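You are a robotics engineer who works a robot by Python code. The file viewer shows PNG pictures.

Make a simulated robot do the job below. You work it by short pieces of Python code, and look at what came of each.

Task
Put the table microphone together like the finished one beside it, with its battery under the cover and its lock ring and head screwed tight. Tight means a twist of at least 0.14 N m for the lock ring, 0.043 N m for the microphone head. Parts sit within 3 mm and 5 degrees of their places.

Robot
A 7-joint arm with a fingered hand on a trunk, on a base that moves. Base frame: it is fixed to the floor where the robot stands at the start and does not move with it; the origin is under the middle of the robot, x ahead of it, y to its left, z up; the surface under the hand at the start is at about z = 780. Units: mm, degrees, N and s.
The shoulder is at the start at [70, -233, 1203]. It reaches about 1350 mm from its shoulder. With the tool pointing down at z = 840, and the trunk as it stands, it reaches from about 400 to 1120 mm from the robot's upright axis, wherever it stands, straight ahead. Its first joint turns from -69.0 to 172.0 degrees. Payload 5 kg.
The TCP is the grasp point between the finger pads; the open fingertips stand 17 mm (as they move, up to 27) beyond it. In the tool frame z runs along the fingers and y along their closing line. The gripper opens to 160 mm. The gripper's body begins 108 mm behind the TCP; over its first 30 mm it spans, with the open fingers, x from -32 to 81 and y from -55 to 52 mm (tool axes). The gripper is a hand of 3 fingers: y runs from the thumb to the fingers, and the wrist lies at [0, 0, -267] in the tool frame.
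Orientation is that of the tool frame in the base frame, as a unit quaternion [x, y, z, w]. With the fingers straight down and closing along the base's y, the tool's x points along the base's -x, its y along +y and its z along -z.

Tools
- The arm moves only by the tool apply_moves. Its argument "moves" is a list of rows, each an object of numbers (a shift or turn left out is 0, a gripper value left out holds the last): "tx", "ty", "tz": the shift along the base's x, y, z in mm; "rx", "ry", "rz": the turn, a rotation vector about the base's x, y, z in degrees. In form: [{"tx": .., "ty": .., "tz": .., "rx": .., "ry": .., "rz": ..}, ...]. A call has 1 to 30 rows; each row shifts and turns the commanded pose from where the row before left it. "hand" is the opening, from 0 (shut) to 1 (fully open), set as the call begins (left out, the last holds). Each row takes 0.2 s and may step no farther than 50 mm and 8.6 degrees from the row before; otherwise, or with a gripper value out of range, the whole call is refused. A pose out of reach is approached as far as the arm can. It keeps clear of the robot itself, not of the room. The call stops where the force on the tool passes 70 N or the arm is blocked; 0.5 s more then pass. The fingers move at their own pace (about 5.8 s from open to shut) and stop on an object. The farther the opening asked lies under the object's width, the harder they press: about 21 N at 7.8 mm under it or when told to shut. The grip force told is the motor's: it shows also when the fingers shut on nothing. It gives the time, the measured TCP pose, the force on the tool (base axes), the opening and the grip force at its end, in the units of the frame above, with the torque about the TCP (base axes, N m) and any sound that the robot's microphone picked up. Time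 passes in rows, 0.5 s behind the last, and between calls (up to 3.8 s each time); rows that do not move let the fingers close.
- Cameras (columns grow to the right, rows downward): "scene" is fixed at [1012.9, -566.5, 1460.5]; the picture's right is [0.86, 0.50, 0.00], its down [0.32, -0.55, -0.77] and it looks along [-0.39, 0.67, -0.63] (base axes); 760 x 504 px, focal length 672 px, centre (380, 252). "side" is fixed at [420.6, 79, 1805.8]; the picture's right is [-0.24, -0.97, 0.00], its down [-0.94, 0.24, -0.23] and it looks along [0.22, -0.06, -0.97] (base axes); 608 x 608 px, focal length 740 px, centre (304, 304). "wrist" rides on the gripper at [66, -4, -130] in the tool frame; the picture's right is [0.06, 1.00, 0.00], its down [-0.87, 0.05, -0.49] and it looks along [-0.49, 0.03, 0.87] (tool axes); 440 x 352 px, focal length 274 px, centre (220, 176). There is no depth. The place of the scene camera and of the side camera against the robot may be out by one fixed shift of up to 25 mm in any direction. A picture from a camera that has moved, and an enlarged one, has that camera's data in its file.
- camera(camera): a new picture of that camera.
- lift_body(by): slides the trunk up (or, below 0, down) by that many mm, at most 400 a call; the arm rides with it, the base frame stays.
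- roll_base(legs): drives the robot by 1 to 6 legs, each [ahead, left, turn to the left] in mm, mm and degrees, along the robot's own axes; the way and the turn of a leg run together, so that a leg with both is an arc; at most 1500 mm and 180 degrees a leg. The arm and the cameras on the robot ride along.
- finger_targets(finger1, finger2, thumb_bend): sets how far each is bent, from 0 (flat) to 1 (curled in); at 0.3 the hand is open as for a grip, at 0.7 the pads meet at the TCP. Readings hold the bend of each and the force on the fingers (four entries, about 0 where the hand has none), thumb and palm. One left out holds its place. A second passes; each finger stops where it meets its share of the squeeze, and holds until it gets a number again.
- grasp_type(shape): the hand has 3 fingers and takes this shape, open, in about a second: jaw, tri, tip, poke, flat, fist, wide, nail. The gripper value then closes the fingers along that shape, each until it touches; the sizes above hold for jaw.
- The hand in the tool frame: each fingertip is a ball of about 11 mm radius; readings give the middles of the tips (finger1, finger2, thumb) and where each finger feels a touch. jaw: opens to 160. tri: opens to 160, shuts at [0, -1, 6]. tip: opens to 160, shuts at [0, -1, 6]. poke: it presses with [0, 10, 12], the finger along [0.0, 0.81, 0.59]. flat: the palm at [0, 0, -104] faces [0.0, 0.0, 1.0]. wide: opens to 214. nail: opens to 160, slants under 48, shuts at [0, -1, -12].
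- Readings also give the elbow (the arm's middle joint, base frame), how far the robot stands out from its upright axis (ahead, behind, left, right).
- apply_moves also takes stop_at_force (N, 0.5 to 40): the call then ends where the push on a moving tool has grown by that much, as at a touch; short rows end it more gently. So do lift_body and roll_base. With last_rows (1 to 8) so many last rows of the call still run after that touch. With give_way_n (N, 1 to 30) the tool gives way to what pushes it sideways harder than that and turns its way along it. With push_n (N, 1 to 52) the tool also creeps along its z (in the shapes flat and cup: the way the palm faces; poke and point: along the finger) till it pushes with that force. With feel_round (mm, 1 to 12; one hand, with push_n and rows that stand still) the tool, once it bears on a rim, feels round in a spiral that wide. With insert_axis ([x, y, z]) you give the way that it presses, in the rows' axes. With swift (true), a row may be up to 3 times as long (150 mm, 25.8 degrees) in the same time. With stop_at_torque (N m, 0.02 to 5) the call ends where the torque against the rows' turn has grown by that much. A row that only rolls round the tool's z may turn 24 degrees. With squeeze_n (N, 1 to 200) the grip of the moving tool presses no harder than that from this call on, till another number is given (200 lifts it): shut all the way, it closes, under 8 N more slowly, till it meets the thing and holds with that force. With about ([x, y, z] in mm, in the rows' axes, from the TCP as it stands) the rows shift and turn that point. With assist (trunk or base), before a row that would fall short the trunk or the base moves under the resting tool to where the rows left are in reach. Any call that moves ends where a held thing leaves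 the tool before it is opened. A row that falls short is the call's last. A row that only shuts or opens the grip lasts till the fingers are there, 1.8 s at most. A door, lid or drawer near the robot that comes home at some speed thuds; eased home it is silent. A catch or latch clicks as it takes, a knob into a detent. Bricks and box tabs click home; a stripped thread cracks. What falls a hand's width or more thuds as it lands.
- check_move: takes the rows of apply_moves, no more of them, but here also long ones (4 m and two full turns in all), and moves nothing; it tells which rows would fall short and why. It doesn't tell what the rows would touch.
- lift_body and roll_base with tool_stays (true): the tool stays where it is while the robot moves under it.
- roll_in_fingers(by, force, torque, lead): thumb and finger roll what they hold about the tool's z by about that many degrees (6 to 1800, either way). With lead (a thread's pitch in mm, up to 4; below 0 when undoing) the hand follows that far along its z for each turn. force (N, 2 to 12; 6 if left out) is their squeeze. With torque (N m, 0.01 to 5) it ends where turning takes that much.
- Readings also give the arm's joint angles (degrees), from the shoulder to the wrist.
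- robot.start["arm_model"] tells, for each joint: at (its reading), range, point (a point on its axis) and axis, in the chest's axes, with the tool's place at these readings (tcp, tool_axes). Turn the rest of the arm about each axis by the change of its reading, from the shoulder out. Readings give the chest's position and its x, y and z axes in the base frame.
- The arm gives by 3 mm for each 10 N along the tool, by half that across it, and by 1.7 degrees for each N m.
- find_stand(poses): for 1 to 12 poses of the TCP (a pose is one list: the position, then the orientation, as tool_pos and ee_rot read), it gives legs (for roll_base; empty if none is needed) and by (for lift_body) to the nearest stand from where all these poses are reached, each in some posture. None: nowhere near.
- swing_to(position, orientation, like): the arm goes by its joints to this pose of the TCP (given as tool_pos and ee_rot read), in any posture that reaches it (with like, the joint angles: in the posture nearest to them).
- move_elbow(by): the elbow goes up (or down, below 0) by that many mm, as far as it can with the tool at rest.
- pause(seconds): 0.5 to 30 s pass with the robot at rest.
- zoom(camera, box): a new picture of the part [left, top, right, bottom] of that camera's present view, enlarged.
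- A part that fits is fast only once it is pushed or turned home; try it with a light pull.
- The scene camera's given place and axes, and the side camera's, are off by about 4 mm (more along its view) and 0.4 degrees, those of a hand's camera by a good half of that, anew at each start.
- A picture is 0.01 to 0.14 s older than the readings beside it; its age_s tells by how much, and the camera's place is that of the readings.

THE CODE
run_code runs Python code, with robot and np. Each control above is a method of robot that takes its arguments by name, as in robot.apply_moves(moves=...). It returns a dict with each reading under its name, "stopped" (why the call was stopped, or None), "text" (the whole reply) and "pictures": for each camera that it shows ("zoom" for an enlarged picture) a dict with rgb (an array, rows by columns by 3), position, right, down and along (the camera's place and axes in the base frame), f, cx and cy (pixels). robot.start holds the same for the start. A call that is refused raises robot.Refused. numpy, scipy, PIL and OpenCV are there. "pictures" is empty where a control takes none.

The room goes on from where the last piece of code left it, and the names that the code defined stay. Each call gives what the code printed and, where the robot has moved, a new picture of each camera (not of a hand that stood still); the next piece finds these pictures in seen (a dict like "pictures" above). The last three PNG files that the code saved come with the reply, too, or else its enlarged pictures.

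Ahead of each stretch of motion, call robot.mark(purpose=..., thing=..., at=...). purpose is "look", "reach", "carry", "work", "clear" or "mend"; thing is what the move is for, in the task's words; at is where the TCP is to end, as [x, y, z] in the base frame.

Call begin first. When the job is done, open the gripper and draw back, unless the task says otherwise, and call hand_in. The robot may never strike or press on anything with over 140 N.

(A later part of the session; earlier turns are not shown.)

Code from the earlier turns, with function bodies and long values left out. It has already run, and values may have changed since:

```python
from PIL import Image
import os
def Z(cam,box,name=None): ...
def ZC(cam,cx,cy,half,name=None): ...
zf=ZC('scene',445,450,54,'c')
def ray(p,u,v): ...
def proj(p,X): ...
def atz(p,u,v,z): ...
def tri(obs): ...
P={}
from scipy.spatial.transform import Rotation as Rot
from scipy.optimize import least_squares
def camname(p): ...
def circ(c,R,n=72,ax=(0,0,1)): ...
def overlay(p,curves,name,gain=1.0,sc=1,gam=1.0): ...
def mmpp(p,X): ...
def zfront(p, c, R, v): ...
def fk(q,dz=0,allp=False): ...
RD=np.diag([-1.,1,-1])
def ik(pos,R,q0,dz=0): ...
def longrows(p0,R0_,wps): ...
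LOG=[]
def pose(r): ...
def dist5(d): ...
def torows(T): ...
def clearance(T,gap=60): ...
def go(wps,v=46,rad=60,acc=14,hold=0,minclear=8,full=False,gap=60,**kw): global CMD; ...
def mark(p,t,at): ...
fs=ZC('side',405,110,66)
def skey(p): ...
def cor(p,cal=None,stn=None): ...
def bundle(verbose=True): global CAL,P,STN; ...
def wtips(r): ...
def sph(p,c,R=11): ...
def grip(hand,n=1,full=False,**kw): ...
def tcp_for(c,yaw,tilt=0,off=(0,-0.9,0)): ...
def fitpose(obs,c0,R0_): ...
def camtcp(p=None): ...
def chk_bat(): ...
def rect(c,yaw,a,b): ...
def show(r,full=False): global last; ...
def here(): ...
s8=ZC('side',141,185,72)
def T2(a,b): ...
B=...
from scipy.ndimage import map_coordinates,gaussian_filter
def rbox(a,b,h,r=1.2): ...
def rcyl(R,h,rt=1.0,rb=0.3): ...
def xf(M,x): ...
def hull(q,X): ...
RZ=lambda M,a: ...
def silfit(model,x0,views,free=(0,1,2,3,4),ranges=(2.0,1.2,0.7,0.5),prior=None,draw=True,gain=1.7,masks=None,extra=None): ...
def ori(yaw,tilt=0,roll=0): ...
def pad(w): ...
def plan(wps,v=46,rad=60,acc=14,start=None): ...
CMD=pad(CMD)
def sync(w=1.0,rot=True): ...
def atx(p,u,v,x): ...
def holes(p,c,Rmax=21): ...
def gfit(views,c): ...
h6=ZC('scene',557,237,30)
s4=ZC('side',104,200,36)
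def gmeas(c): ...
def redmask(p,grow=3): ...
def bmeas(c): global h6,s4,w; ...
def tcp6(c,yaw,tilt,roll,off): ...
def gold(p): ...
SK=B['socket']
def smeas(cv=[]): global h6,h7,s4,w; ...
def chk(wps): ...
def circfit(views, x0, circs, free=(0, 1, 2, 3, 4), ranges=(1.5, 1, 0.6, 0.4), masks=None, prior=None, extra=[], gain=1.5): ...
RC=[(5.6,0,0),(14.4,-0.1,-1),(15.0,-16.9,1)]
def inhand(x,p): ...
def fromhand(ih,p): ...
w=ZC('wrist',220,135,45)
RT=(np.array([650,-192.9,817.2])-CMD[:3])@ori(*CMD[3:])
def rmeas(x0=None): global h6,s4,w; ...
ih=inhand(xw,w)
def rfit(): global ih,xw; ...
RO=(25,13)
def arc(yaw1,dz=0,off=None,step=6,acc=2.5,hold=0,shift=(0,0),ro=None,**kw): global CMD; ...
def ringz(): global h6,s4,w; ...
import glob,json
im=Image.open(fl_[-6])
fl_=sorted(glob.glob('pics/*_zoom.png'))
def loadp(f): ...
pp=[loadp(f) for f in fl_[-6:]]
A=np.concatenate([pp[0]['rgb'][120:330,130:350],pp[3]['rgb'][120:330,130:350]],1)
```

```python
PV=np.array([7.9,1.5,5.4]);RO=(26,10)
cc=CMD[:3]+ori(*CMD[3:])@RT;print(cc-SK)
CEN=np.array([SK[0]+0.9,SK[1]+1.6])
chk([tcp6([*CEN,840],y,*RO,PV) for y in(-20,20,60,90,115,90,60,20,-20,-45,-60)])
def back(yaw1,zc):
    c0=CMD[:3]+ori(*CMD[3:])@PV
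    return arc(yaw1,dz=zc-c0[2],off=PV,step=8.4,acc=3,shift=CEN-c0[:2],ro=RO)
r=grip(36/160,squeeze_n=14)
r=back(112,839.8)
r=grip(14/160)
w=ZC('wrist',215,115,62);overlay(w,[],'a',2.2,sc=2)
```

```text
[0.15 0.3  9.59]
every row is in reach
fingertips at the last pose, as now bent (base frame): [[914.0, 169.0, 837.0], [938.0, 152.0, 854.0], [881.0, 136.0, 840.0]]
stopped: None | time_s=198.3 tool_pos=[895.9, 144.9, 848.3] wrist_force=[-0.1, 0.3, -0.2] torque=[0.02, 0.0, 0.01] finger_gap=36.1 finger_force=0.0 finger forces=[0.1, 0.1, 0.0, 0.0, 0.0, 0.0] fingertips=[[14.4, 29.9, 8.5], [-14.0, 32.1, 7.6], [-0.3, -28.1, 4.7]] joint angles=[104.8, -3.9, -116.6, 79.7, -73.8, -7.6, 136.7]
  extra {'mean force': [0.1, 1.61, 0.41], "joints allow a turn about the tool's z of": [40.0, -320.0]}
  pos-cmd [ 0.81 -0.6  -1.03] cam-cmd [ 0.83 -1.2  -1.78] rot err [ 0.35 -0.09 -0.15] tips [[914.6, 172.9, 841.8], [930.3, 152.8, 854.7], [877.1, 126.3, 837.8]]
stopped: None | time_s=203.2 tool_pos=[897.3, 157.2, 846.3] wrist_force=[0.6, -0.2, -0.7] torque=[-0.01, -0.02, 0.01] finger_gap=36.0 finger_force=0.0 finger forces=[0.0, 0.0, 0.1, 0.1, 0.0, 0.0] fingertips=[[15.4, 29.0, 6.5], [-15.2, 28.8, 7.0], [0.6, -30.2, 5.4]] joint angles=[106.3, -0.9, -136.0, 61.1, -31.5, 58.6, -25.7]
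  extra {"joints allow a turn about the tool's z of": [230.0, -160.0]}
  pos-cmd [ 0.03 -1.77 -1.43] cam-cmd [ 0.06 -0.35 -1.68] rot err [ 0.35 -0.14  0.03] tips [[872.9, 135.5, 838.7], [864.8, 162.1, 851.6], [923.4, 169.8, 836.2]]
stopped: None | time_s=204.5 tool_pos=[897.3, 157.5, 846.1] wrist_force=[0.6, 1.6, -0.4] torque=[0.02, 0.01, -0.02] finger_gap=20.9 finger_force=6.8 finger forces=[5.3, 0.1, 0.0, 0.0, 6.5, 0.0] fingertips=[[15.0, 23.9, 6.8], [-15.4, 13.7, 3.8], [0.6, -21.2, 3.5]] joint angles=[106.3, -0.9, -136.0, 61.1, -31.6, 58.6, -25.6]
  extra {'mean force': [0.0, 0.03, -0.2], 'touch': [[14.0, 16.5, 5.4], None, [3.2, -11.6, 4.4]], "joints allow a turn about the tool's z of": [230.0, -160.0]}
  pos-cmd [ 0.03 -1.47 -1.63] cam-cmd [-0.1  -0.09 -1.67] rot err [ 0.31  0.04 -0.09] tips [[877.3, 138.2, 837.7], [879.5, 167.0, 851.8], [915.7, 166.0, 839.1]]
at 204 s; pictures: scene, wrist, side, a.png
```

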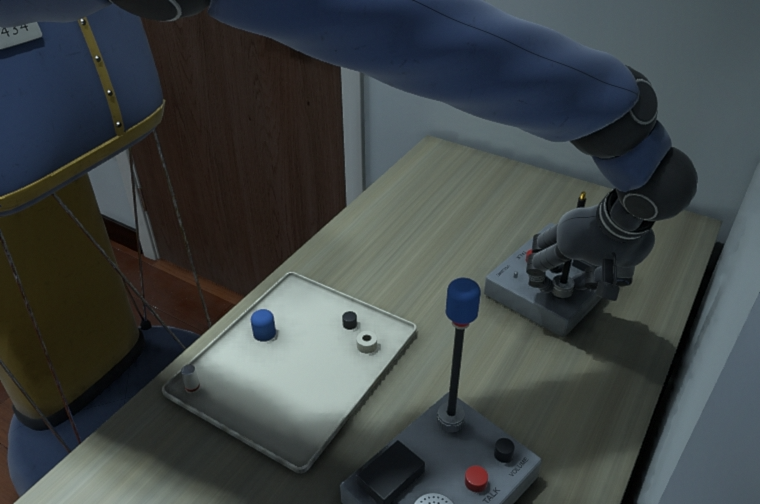

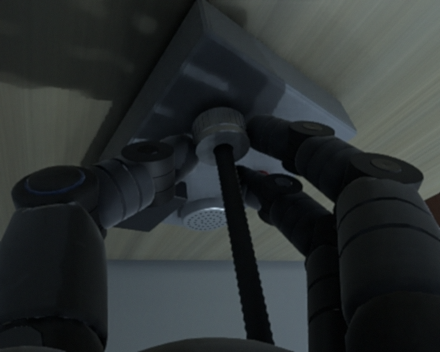

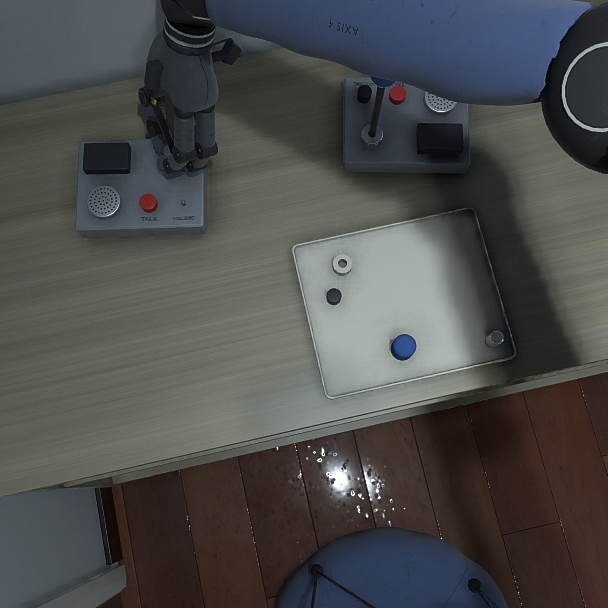

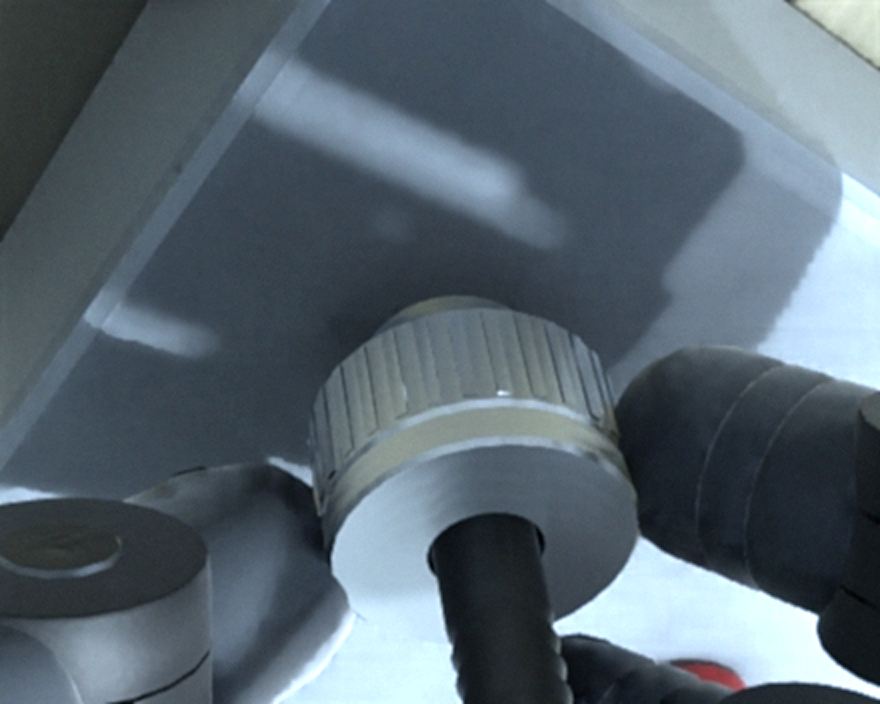

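```python
def ringz():
    global h6
    h6=ZC('scene',563,286,21)
    best=circfit([h6],np.r_[SK[:2],RZ_[-1]-0.8,0,0,0],RC,free=(0,2),ranges=(1.2,.8,.5,.3))
    RZ_.append(best[2]);print('ring top',np.array(RZ_))
    s4=ZC('side',141,185,72);overlay(s4,[circ(B['vol'],2),circ(B['spk']+[0,0,7],18),circ(B['talk']+[0,0,5.4],12)],'b',1.6)
RZ_=[844.8,844.26]
r=arc(-58,dz=-1.2,off=PV,step=7.5,acc=2.5,hand=8/160,stop_at_torque=0.12)
ringz()
```

```text
stopped: None | time_s=211.2 tool_pos=[895.9, 146.3, 844.3] wrist_force=[-1.4, -3.2, 3.5] torque=[0.03, -0.01, 0.01] finger_gap=18.2 finger_force=13.8 finger forces=[9.5, 0.2, 0.0, 0.0, 12.2, 0.0] fingertips=[[15.3, 22.8, 6.7], [-15.2, 10.9, 2.3], [0.3, -20.5, 3.9]] joint angles=[105.4, -9.2, -120.3, 72.7, -76.8, -0.4, 141.3]
  extra {'touch': [[12.7, 16.2, 6.2], None, [2.0, -11.7, 5.3]], "joints allow a turn about the tool's z of": [30.0, -150.0]}
  pos-cmd [-0.46 -1.63 -2.23] cam-cmd [-1.5  -2.19 -1.11] rot err [ 0.2  -0.11 -0.26] tips [[911.2, 168.5, 835.8], [912.1, 139.0, 850.7], [880.0, 134.8, 837.1]]
cfit [895.4  151.89 843.82   0.     0.     0.  ] [23, 24, 34] 0.091
ring top [844.8  844.26 843.82]
at 211 s; pictures: scene, wrist, side, a.png, b.png
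```

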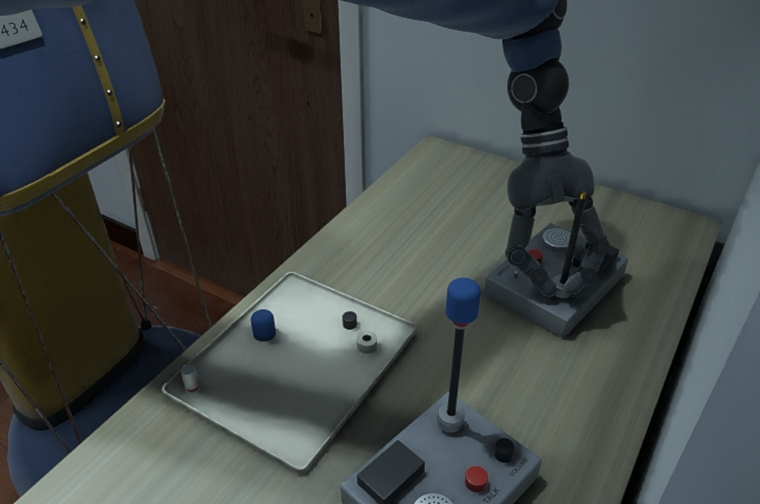

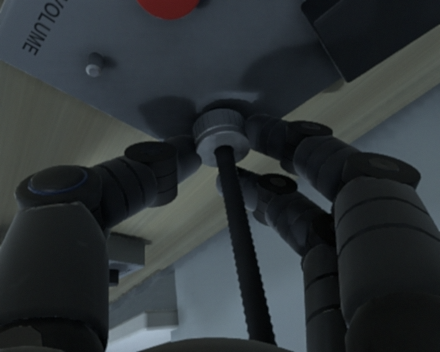

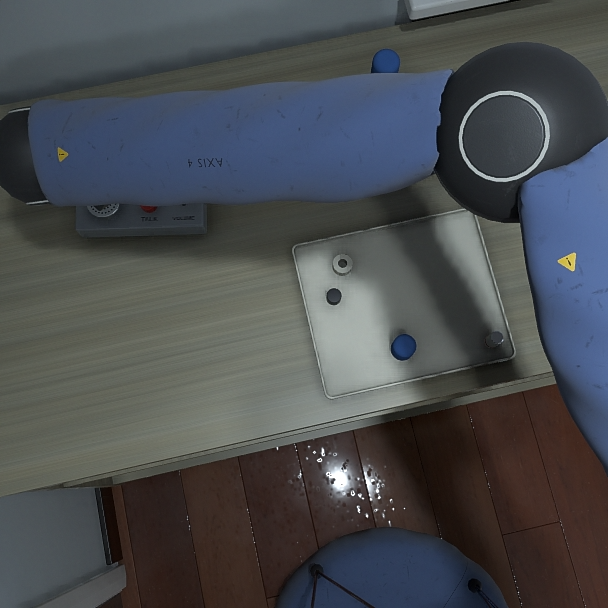

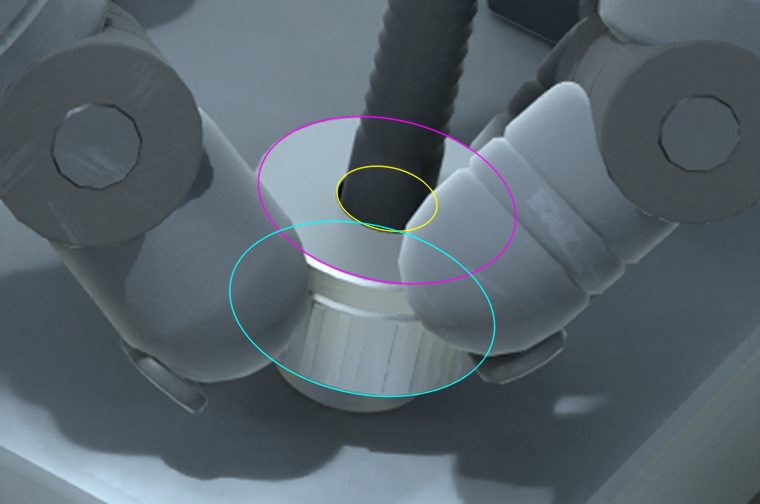

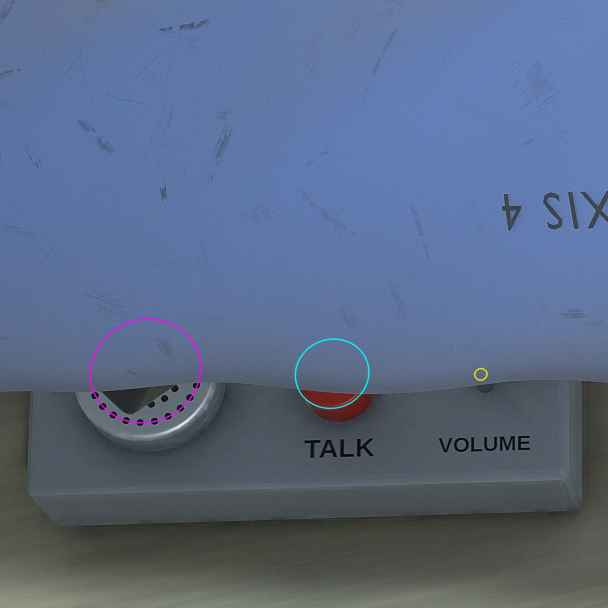

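```python
def brief(r): print('   ',r['stopped'],r.get('heard'),'F',r['wrist_force'],'T',r['torque'],'ff',r['finger forces'],'pos-cmd',pose(r)[0]-CMD[:3],'tipz',[round(t[2],1) for t in wtips(r)])
import io,contextlib
def quiet(f,*a,**k):
    with contextlib.redirect_stdout(io.StringIO()): r=f(*a,**k)
    brief(r);return r
def ringz():
    global h6
    h6=ZC('scene',563,286,21)
    best=circfit([h6],np.r_[SK[:2],RZ_[-1]-0.4,0,0,0],RC,free=(0,2),ranges=(1.0,.6,.4,.3))
    RZ_.append(best[2]);print('ring top',np.array(RZ_))
    s4=ZC('side',141,185,72);overlay(s4,[circ(B['vol'],2),circ(B['spk']+[0,0,7],18),circ(B['talk']+[0,0,5.4],12)],'b',1.6)
def stroke(zc,y0=115,y1=-62,tq=0.1):
    quiet(grip,34/160)
    r=quiet(back,y0,zc);assert not r['stopped']
    quiet(grip,8/160)
    r=quiet(arc,y1,dz=-0.5,off=PV,step=8.0,acc=2.8,stop_at_torque=tq)
    ringz();return r
CEN=np.array([SK[0]+0.7,SK[1]+1.2]);RO=(26,10.5)
for i in range(3):
    r=stroke(839.8)
    if r['stopped'] or r.get('heard') or RZ_[-2]-RZ_[-1]<0.3: break
```

```text
None None F [0.3, -0.3, 0.3] T [0.02, 0.01, 0.03] ff [0.0, 0.0, 0.0, 0.0, 0.0, 0.0] pos-cmd [-0.86 -3.23 -1.63] tipz [np.float64(837.9), np.float64(850.9), np.float64(837.0)]
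    None None F [0.0, -0.4, 0.2] T [-0.02, -0.04, 0.01] ff [0.1, 0.0, 0.0, 0.0, 0.0, 0.1] pos-cmd [ 0.16 -0.64 -1.  ] tipz [np.float64(839.7), np.float64(852.8), np.float64(838.7)]
    None None F [0.0, 0.7, -0.9] T [0.03, 0.02, -0.01] ff [4.1, 0.0, 0.0, 0.0, 4.2, 0.1] pos-cmd [-0.44 -0.94 -0.8 ] tipz [np.float64(838.8), np.float64(853.0), np.float64(839.0)]
    None None F [1.4, -0.5, -0.2] T [0.01, -0.05, 0.05] ff [8.1, 0.1, 0.0, 0.1, 6.8, 0.0] pos-cmd [-1.11 -2.   -1.3 ] tipz [np.float64(836.6), np.float64(850.0), np.float64(838.2)]
cfit [895.39 151.89 843.39   0.     0.     0.  ] [16, 25, 33] 0.093
ring top [844.8  844.26 843.82 843.39]
    None None F [-0.2, 0.3, 0.2] T [-0.01, 0.0, 0.0] ff [0.0, 0.0, 0.1, 0.0, 0.1, 0.0] pos-cmd [-1.41 -0.7  -0.  ] tipz [np.float64(841.1), np.float64(853.4), np.float64(837.9)]
    None None F [-0.6, -0.6, 0.1] T [0.01, -0.01, -0.01] ff [0.0, 0.0, 0.0, 0.0, 0.0, 0.0] pos-cmd [-2.34 -1.44 -2.6 ] tipz [np.float64(838.9), np.float64(851.2), np.float64(835.9)]
    None None F [2.1, 2.8, -0.7] T [0.03, 0.03, 0.02] ff [7.4, 0.0, 0.0, 0.0, 10.2, 0.1] pos-cmd [-0.64 -0.94 -1.8 ] tipz [np.float64(838.5), np.float64(851.9), np.float64(838.6)]
    None None F [-1.3, -3.9, -0.7] T [-0.02, -0.02, 0.03] ff [9.1, 0.0, 0.0, 0.0, 12.4, 0.1] pos-cmd [-1.11 -2.   -1.3 ] tipz [np.float64(837.6), np.float64(851.4), np.float64(837.7)]
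cfit [894.27 151.89 842.49   0.     0.     0.  ] [27, 27, 33] 0.098
ring top [844.8  844.26 843.82 843.39 842.49]
    None None F [-0.1, -0.4, 0.1] T [-0.01, -0.02, 0.02] ff [0.0, 0.1, 0.0, 0.0, 0.1, 0.0] pos-cmd [-1.71 -0.9  -1.9 ] tipz [np.float64(839.0), np.float64(851.1), np.float64(836.6)]
    None None F [0.3, -0.1, -0.4] T [-0.03, 0.02, 0.03] ff [0.1, 0.1, 0.0, 0.1, 0.0, 0.0] pos-cmd [-2.54 -2.04  0.1 ] tipz [np.float64(841.6), np.float64(853.8), np.float64(838.9)]
    None None F [-0.6, 0.3, 0.2] T [-0.01, 0.03, 0.01] ff [3.9, 0.0, 0.1, 0.0, 3.5, 0.0] pos-cmd [-1.64 -1.14 -1.2 ] tipz [np.float64(838.8), np.float64(851.6), np.float64(839.1)]
    None None F [2.1, 0.9, 0.5] T [-0.03, -0.01, 0.02] ff [6.5, 0.0, 0.0, 0.0, 4.9, 0.0] pos-cmd [-1.31 -2.3  -0.6 ] tipz [np.float64(837.5), np.float64(851.2), np.float64(838.1)]
cfit [894.37 151.89 842.     0.     0.     0.  ] [23, 35, 38] 0.091
ring top [844.8  844.26 843.82 843.39 842.49 842.  ]
at 253 s; pictures: scene, wrist, side, a.png, b.png
```

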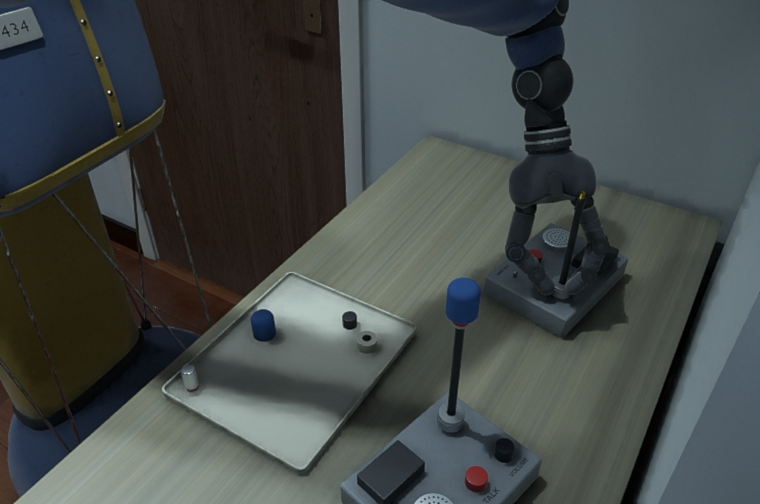

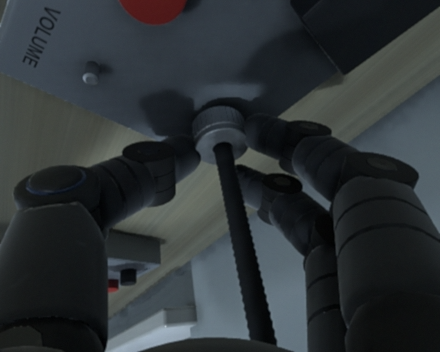

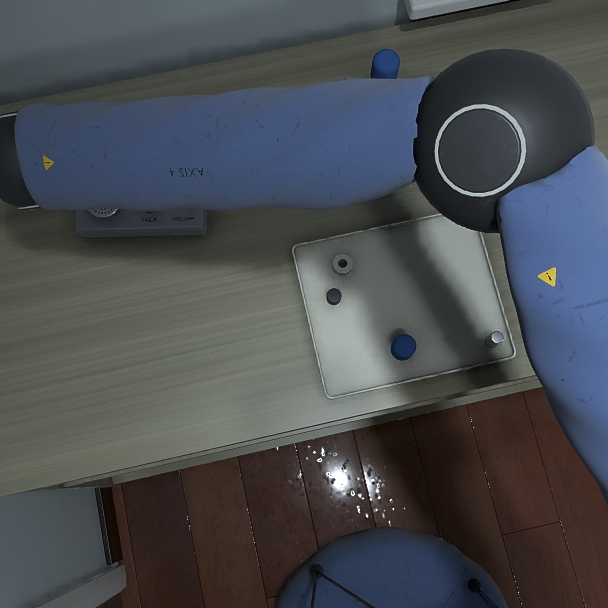

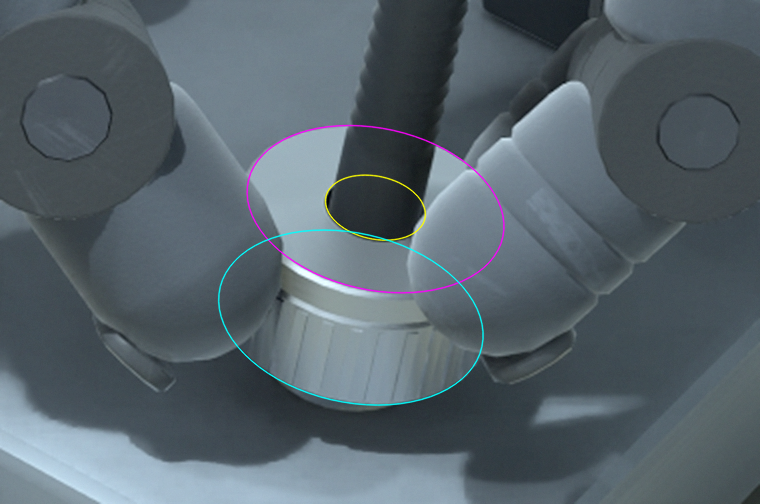

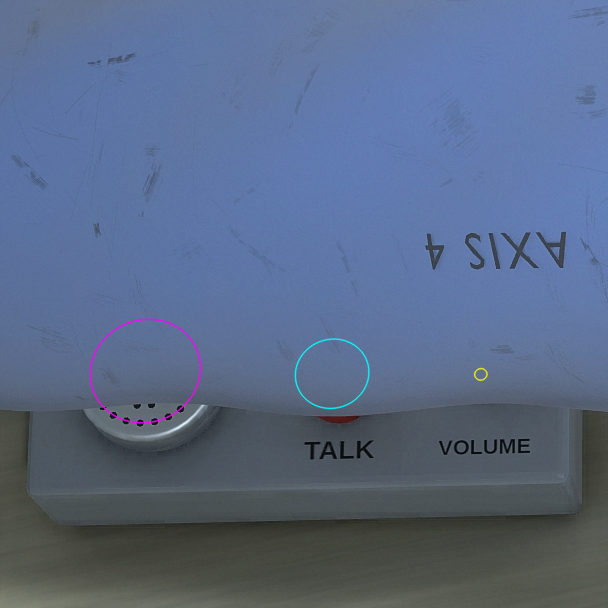

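```python
CEN=CEN+[-0.5,-0.2]
for i in range(3):
    r=stroke(839.5)
    if r['stopped'] or r.get('heard') or RZ_[-2]-RZ_[-1]<0.25: break
```

```text
None None F [0.1, -0.3, -0.3] T [0.02, -0.02, 0.0] ff [0.0, 0.0, 0.1, 0.0, 0.0, 0.1] pos-cmd [-1.61 -2.4  -0.9 ] tipz [np.float64(839.2), np.float64(852.5), np.float64(836.9)]
    None None F [-0.1, 0.0, 0.9] T [0.0, -0.01, 0.02] ff [0.1, 0.0, 0.0, 0.0, 0.0, 0.0] pos-cmd [-0.44 -1.44 -1.2 ] tipz [np.float64(840.1), np.float64(852.4), np.float64(836.8)]
    None None F [-1.1, 1.6, 0.7] T [0.05, 0.01, 0.02] ff [3.3, 0.0, 0.1, 0.1, 3.0, 0.0] pos-cmd [-2.04 -1.34 -2.1 ] tipz [np.float64(837.3), np.float64(849.6), np.float64(837.5)]
    None None F [-0.8, -3.1, -0.2] T [-0.02, -0.02, 0.03] ff [9.3, 0.1, 0.0, 0.1, 11.6, 0.1] pos-cmd [-1.51 -1.2  -0.9 ] tipz [np.float64(838.1), np.float64(852.2), np.float64(839.3)]
cfit [894.3  151.89 841.48   0.     0.     0.  ] [16, 27, 35] 0.096
ring top [844.8  844.26 843.82 843.39 842.49 842.   841.48]
    None None F [0.0, 0.2, -0.2] T [0.02, 0.0, 0.02] ff [0.0, 0.0, 0.0, 0.1, 0.0, 0.0] pos-cmd [-1.61 -0.5  -0.8 ] tipz [np.float64(839.6), np.float64(851.7), np.float64(836.7)]
    None None F [-0.4, 0.9, 0.8] T [-0.05, 0.0, 0.03] ff [0.1, 0.0, 0.0, 0.0, 0.0, 0.0] pos-cmd [-0.84 -1.44 -0.4 ] tipz [np.float64(840.7), np.float64(853.5), np.float64(837.4)]
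    None None F [1.6, 2.5, -0.1] T [-0.02, 0.05, 0.01] ff [6.8, 0.1, 0.0, 0.0, 9.2, 0.0] pos-cmd [-0.24 -1.24 -1.3 ] tipz [np.float64(838.2), np.float64(852.8), np.float64(838.3)]
    None None F [2.4, 0.1, -1.0] T [0.07, -0.06, 0.02] ff [11.5, 0.0, 0.1, 0.1, 10.4, 0.1] pos-cmd [-1.21 -1.4  -1.  ] tipz [np.float64(837.3), np.float64(851.7), np.float64(838.6)]
cfit [894.09 151.89 840.96   0.     0.     0.  ] [14, 32, 39] 0.074
ring top [844.8  844.26 843.82 843.39 842.49 842.   841.48 840.96]
    None None F [0.6, 1.1, -1.2] T [0.0, 0.0, 0.03] ff [0.1, 0.0, 0.1, 0.1, 0.0, 0.1] pos-cmd [-1.51 -1.5  -1.1 ] tipz [np.float64(839.1), np.float64(852.0), np.float64(835.8)]
    None None F [0.7, -0.1, -0.7] T [0.03, -0.01, 0.0] ff [0.1, 0.0, 0.0, 0.1, 0.0, 0.0] pos-cmd [-2.04 -2.34 -0.8 ] tipz [np.float64(839.7), np.float64(852.8), np.float64(836.7)]
    None None F [2.5, 2.4, 0.8] T [0.01, 0.02, 0.08] ff [5.9, 0.0, 0.0, 0.1, 9.1, 0.1] pos-cmd [-2.44  0.16 -1.9 ] tipz [np.float64(837.4), np.float64(851.9), np.float64(838.5)]
    None None F [-0.3, -4.1, 0.1] T [-0.01, -0.01, 0.05] ff [9.3, 0.0, 0.0, 0.0, 12.1, 0.1] pos-cmd [-1.61 -3.   -1.6 ] tipz [np.float64(836.7), np.float64(850.9), np.float64(837.2)]
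cfit [894.57 151.89 840.92   0.     0.     0.  ] [1, 16, 16] 0.113
ring top [844.8  844.26 843.82 843.39 842.49 842.   841.48 840.96 840.92]
at 293 s; pictures: scene, wrist, side, a.png, b.png
```

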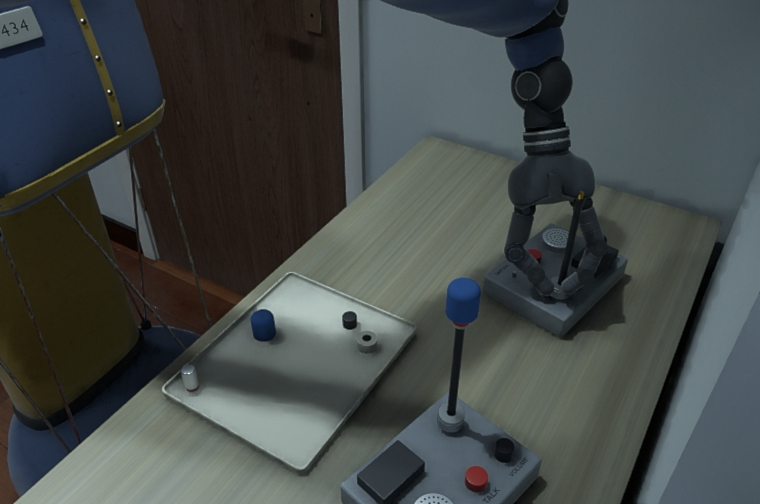

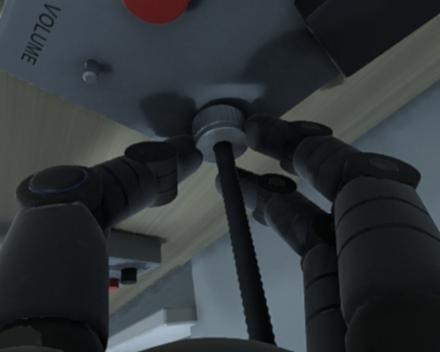

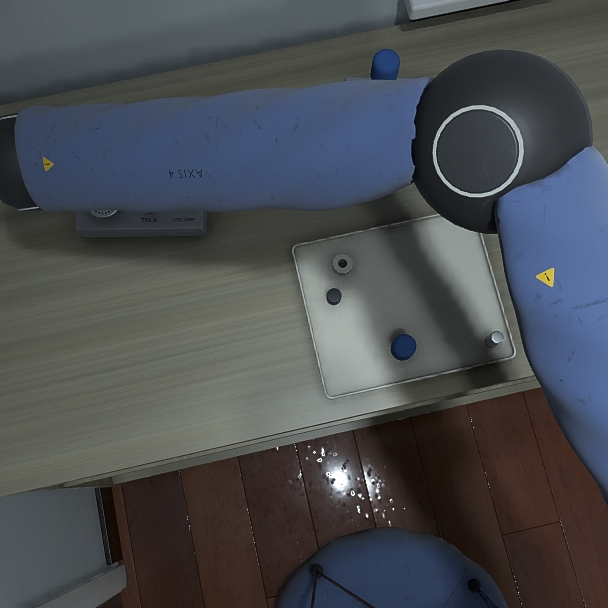

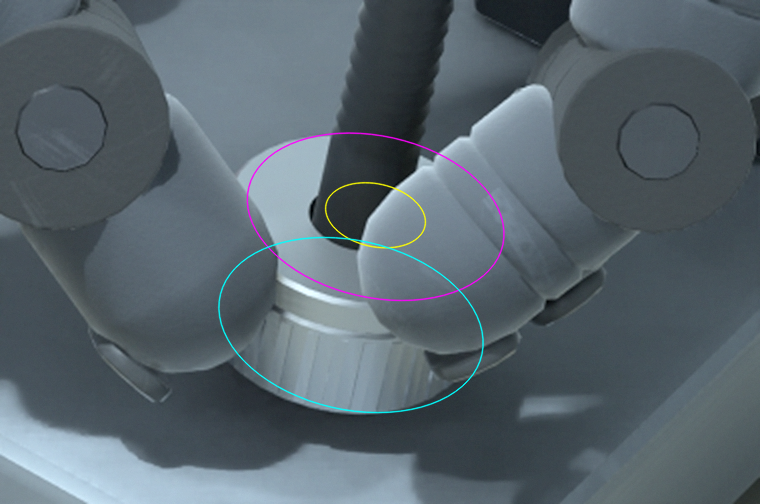

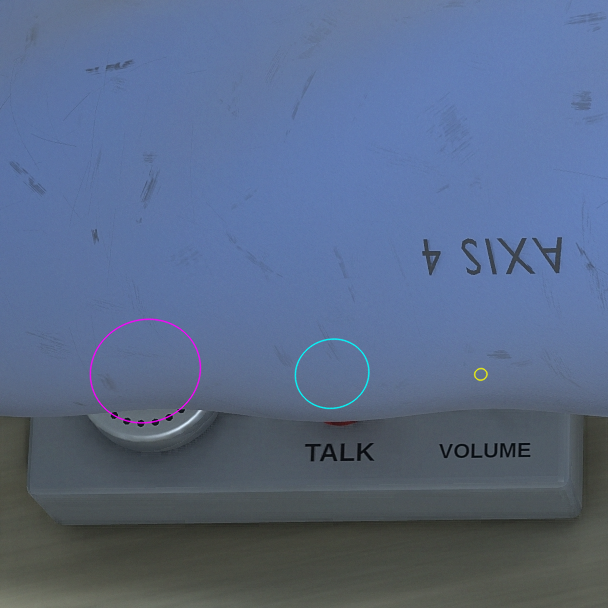

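```python
B0={k:v.copy() for k,v in B.items()}
def baseloc(p=None,x0=None):
    global BX
    p=p or ZC('side',141,185,72);q0=cor(s8);q=cor(p)
    uu,vv=np.meshgrid(np.arange(295,540,1.0),np.arange(430,464,1.0));uu=uu.ravel();vv=vv.ravel()
    X=np.array([atz(q0,u,v,818.7) for u,v in zip(uu,vv)])
    def prep(I,s): g=I.astype(float).mean(2);return gaussian_filter(g,s)/gaussian_filter(g,12)
    c=X.mean(0);x=np.array(BX if x0 is None else x0,float)
    def tr(Y,x): return c+RZ(Y-c,x[2])+[x[0],x[1],0]
    for sg in(5,2.5,1.2):
        I0=prep(s8['rgb'],sg);I1=prep(p['rgb'],sg);ref=map_coordinates(I0,[vv-.5,uu-.5],order=1)
        def res(x): uv=proj(q,tr(X,x));return map_coordinates(I1,[uv[:,1]-.5,uv[:,0]-.5],order=1)-ref
        s_=least_squares(res,x,diff_step=None,x_scale=1,method='lm');x=s_.x
    BX=x
    for k in B0: B[k]=tr(B0[k],x)
    print('base',x,'rms',np.std(s_.fun).round(3),'socket',B['socket'],'vol',B['vol']);return p
BX=np.zeros(3)
def ringz():
    global h6,SK
    s4=baseloc();SK=B['socket']
    h6=ZC('scene',562,286,21)
    best=circfit([h6],np.r_[SK[:2],840.8,0,0,0],RC,free=(0,2),ranges=(1.0,.6,.4,.3))
    RZ_.append(best[2]);print('ring top',np.array(RZ_))
    overlay(s4,[circ(B['vol'],2),circ(B['spk']+[0,0,7],18),circ(B['talk']+[0,0,5.4],12)],'b',1.6)
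ringz()
def tq(r):
    p,R=pose(r);F=np.array(r['wrist_force']);T=np.array(r['torque']);d=(p-np.r_[SK[:2],p[2]])/1000
    return T[2]+np.cross(d,F)[2]
print([round(float(tq(r_)),3) for r_ in LOG[-24:]])
print(np.std([r_['torque'][2] for r_ in LOG if r_['finger_force']<0.3]),np.mean([r_['torque'][2] for r_ in LOG if r_['finger_force']<0.3]))
```

```text
base [-1.87  0.27 -0.99] rms 0.027 socket [893.01 150.71 832.82] vol [824.62 156.6  828.19]
cfit [893.05 150.71 840.92   0.     0.     0.  ] [16, 23, 39] 0.078
ring top [844.8  844.26 843.82 843.39 842.49 842.   841.48 840.96 840.92 840.92]
[0.031, 0.008, -0.008, 0.056, -0.0, -0.007, 0.014, 0.017, 0.019, 0.028, 0.015, 0.033, 0.0, 0.021, 0.029, 0.024, 0.02, 0.035, 0.007, 0.032, 0.034, -0.004, 0.062, 0.046]
0.021653811833588322 0.0051219512195121945
at 293 s; pictures: a.png, b.png
```

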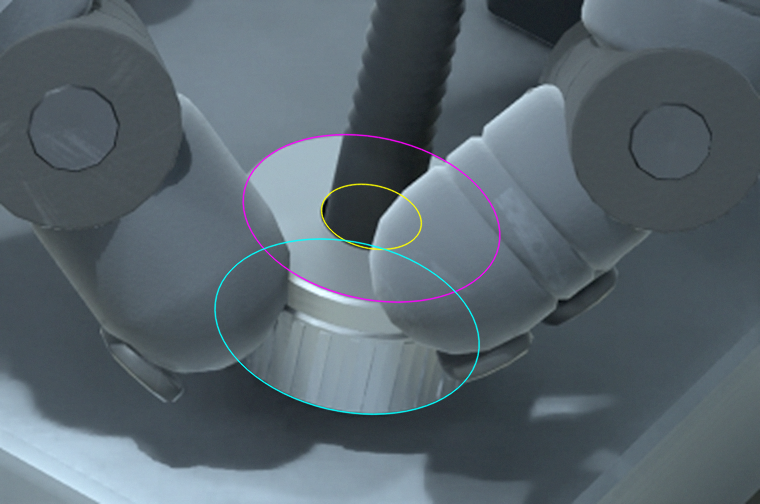

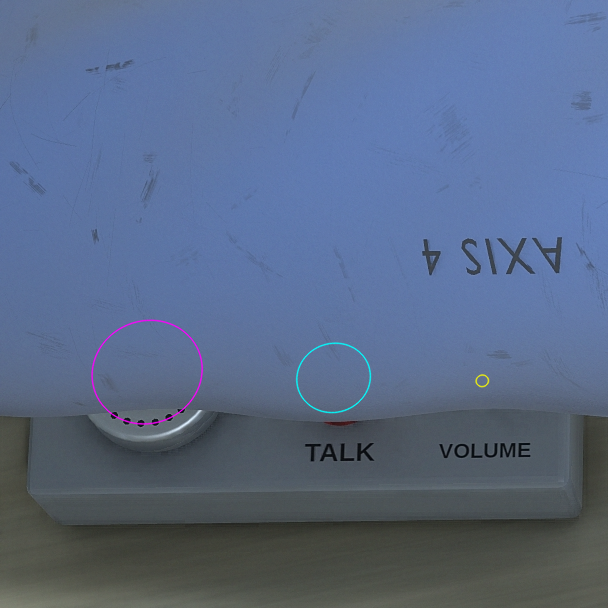

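```python
CEN=SK[:2]+[1.5,1.5]
quiet(grip,34/160)
r=quiet(back,115,839.3)
r=quiet(grip,5/160,squeeze_n=18)
r=quiet(arc,-10,dz=-0.4,off=PV,step=4.4,acc=2,stop_at_torque=0.1)
ringz();print(CMD,tq(r))
```

```text
None None F [0.9, -0.4, 0.2] T [0.02, 0.0, 0.0] ff [0.1, 0.0, 0.1, 0.0, 0.0, 0.0] pos-cmd [-3.11 -1.8  -0.7 ] tipz [np.float64(838.8), np.float64(851.7), np.float64(837.1)]
    None None F [0.4, -0.4, 0.0] T [0.01, -0.01, -0.02] ff [0.1, 0.0, 0.0, 0.0, 0.0, 0.0] pos-cmd [-1.92 -1.86 -0.7 ] tipz [np.float64(839.3), np.float64(853.0), np.float64(837.2)]
    None None F [2.5, 2.1, -0.5] T [-0.03, 0.03, 0.05] ff [10.7, 0.0, 0.0, 0.0, 14.0, 0.0] pos-cmd [-1.92 -0.36 -2.4 ] tipz [np.float64(836.8), np.float64(851.6), np.float64(837.3)]
Traceback (most recent call last):
  File "code94", line 6, in <module>
    r=quiet(arc,-10,dz=-0.4,off=PV,step=4.4,acc=2,stop_at_torque=0.1)
  File "code91", line 5, in quiet
    with contextlib.redirect_stdout(io.StringIO()): r=f(*a,**k)
                                                      ~^^^^^^^^
  File "code86", line 14, in arc
    rows=torows(T)+[{'tx':0}]*hold;assert len(rows)<=30,len(rows)
                                          ^^^^^^^^^^^^^
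AssertionError: 31
at 301 s; pictures: scene, wrist, side
```

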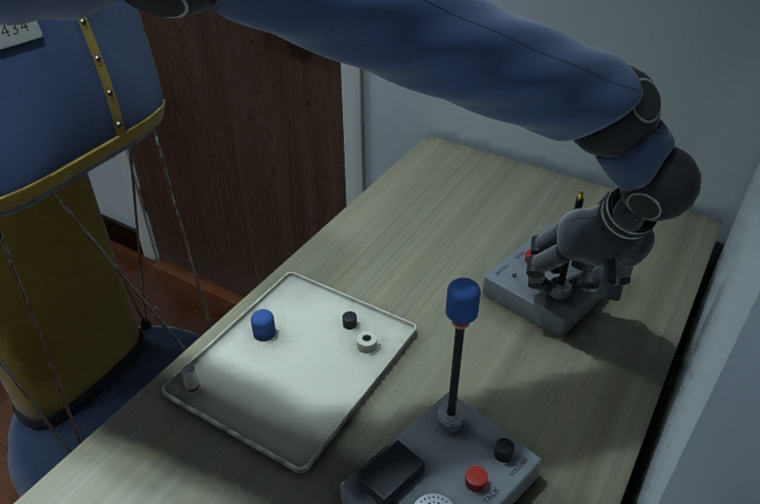

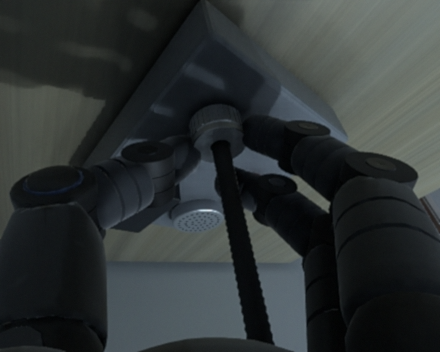

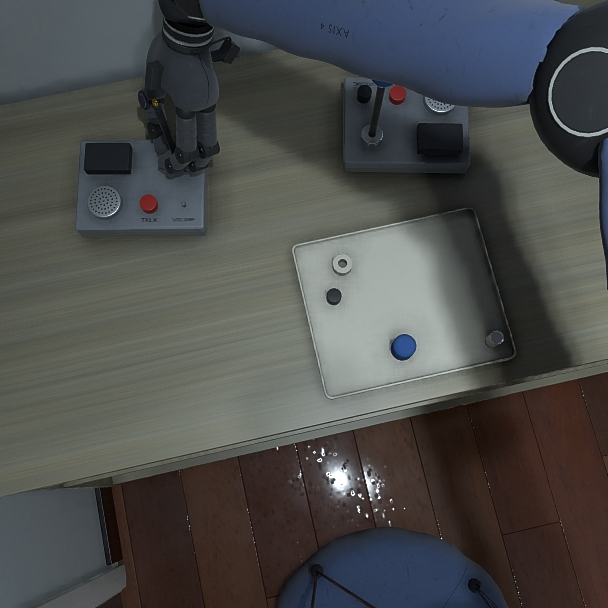

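```python
r=quiet(arc,-5,dz=-0.6,off=PV,step=4.4,acc=2,stop_at_torque=0.1)
ringz();print(CMD,tq(r))
```

```text
stopped in row 14: the torque grew by the amount asked; the commanded pose is now the measured one None F [1.5, 0.7, 0.7] T [0.03, 0.06, 0.1] ff [12.6, 0.0, 0.0, 0.1, 14.7, 0.0] pos-cmd [-1.34 -1.24 -0.24] tipz [np.float64(838.7), np.float64(853.4), np.float64(839.2)]
base [-2.46  0.43 -1.32] rms 0.015 socket [892.23 150.38 832.82] vol [823.88 156.67 828.19]
cfit [892.26 150.38 840.71   0.     0.     0.  ] [27, 23, 46] 0.073
ring top [844.8  844.26 843.82 843.39 842.49 842.   841.48 840.96 840.92 840.92 840.71]
[899.34 155.04 846.94  62.71  26.    10.5 ] 0.09891391546818812
at 304 s; pictures: scene, wrist, side, a.png, b.png
```

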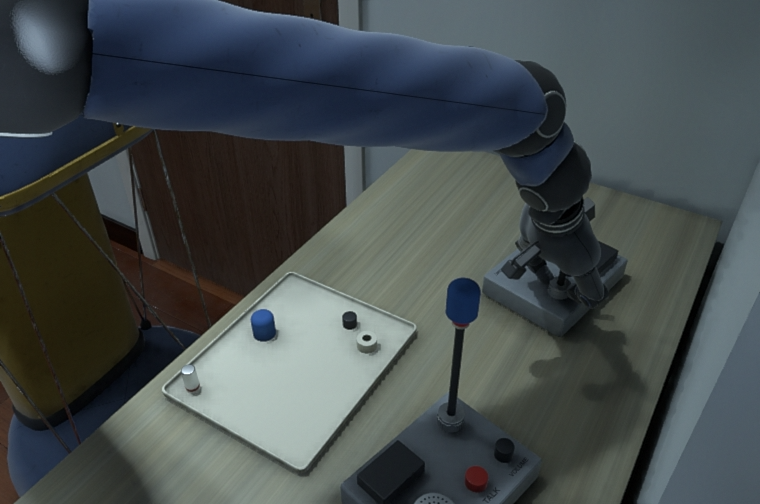

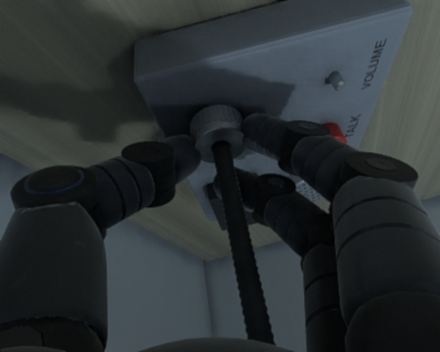

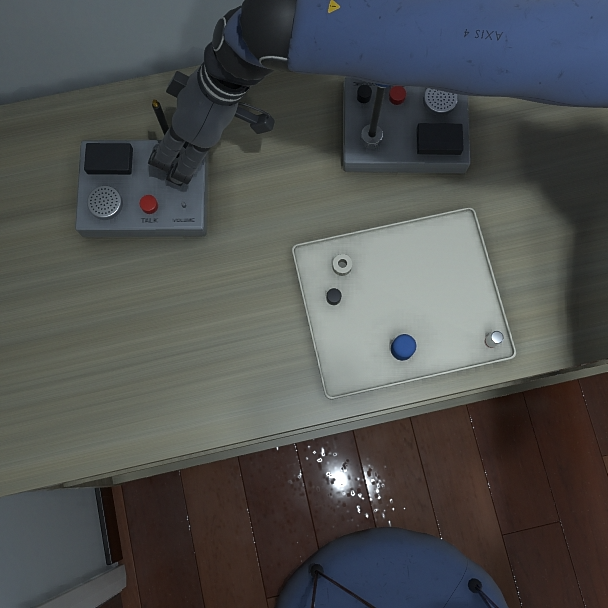

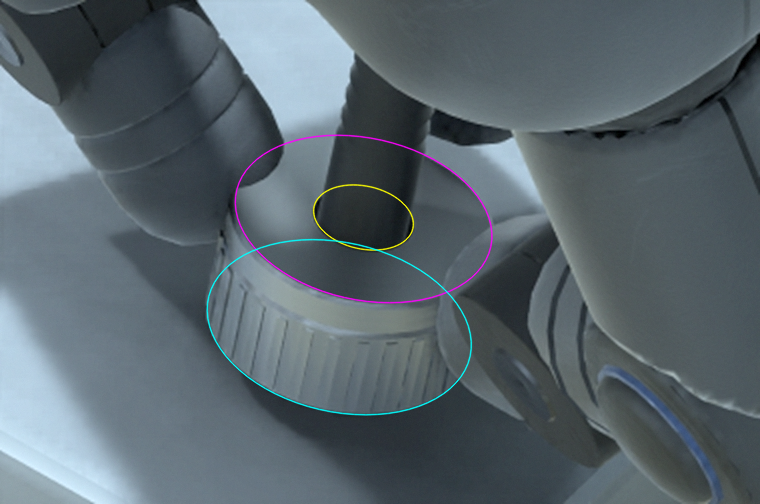

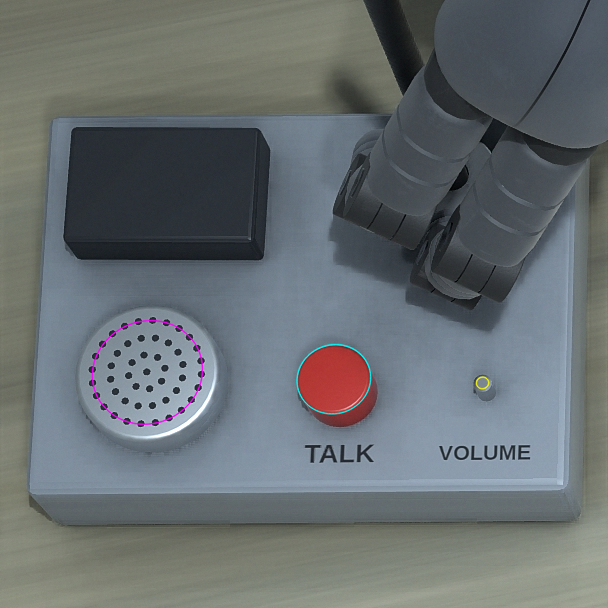

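```python
sync(1.0)
def knurl(p=None):
    # brightness along the knurl as function of azimuth, from the scene camera
    p=p or ZC('scene',562,286,21);q=cor(p);az=np.radians(np.arange(215,310,0.1));g=p['rgb'].astype(float).mean(2);out=0
    for z in np.arange(826,834,0.5):
        uv=proj(q,np.stack([SK[0]+15.05*np.cos(az),SK[1]+15.05*np.sin(az),np.full_like(az,z)],1));out=out+map_coordinates(g,[uv[:,1]-.5,uv[:,0]-.5],order=1)
    return out/gaussian_filter(out,60)-1
def kshift(a,b,rng=(-3,9)):
    sh=np.arange(int(rng[0]*10),int(rng[1]*10));c=[np.dot(a[150:600],b[150-s:600-s]) for s in sh];return sh[int(np.argmax(c))]/10
def tqm(r,n=2):
    v=[tq(r)]
    for i in range(n): r2=robot.pause(seconds=0.5);v.append(tq(r2))
    return np.mean(v),np.round(v,3)
k0=knurl()
for i in range(3):
    r=quiet(arc,CMD[3]-6,dz=-0.25,off=PV,step=2,acc=1.5)
    t_,v_=tqm(r,1);baseloc();SK=B['socket'];k1=knurl();print('torque',t_,v_,'ring turned',kshift(k0,k1),r.get('touch'));k0=k1
    if t_>0.185 or r.get('heard'): break
```

```text
None None F [2.1, 1.3, 0.2] T [0.04, 0.01, 0.21] ff [15.0, 0.0, 0.0, 0.1, 16.8, 0.0] pos-cmd [-0.88 -1.03  0.78] tipz [np.float64(837.8), np.float64(852.3), np.float64(838.0)]
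base [-2.46  0.43 -1.33] rms 0.015 socket [892.22 150.38 832.82] vol [823.87 156.67 828.19]
torque 0.23765872694604145 [0.21 0.26] ring turned 3.3 [[11.1, 15.9, 7.1], None, [5.0, -12.5, 3.5]]
at 305 s; pictures: scene, wrist, side, 499_zoom.png, 503_zoom.png, 504_zoom.png
```

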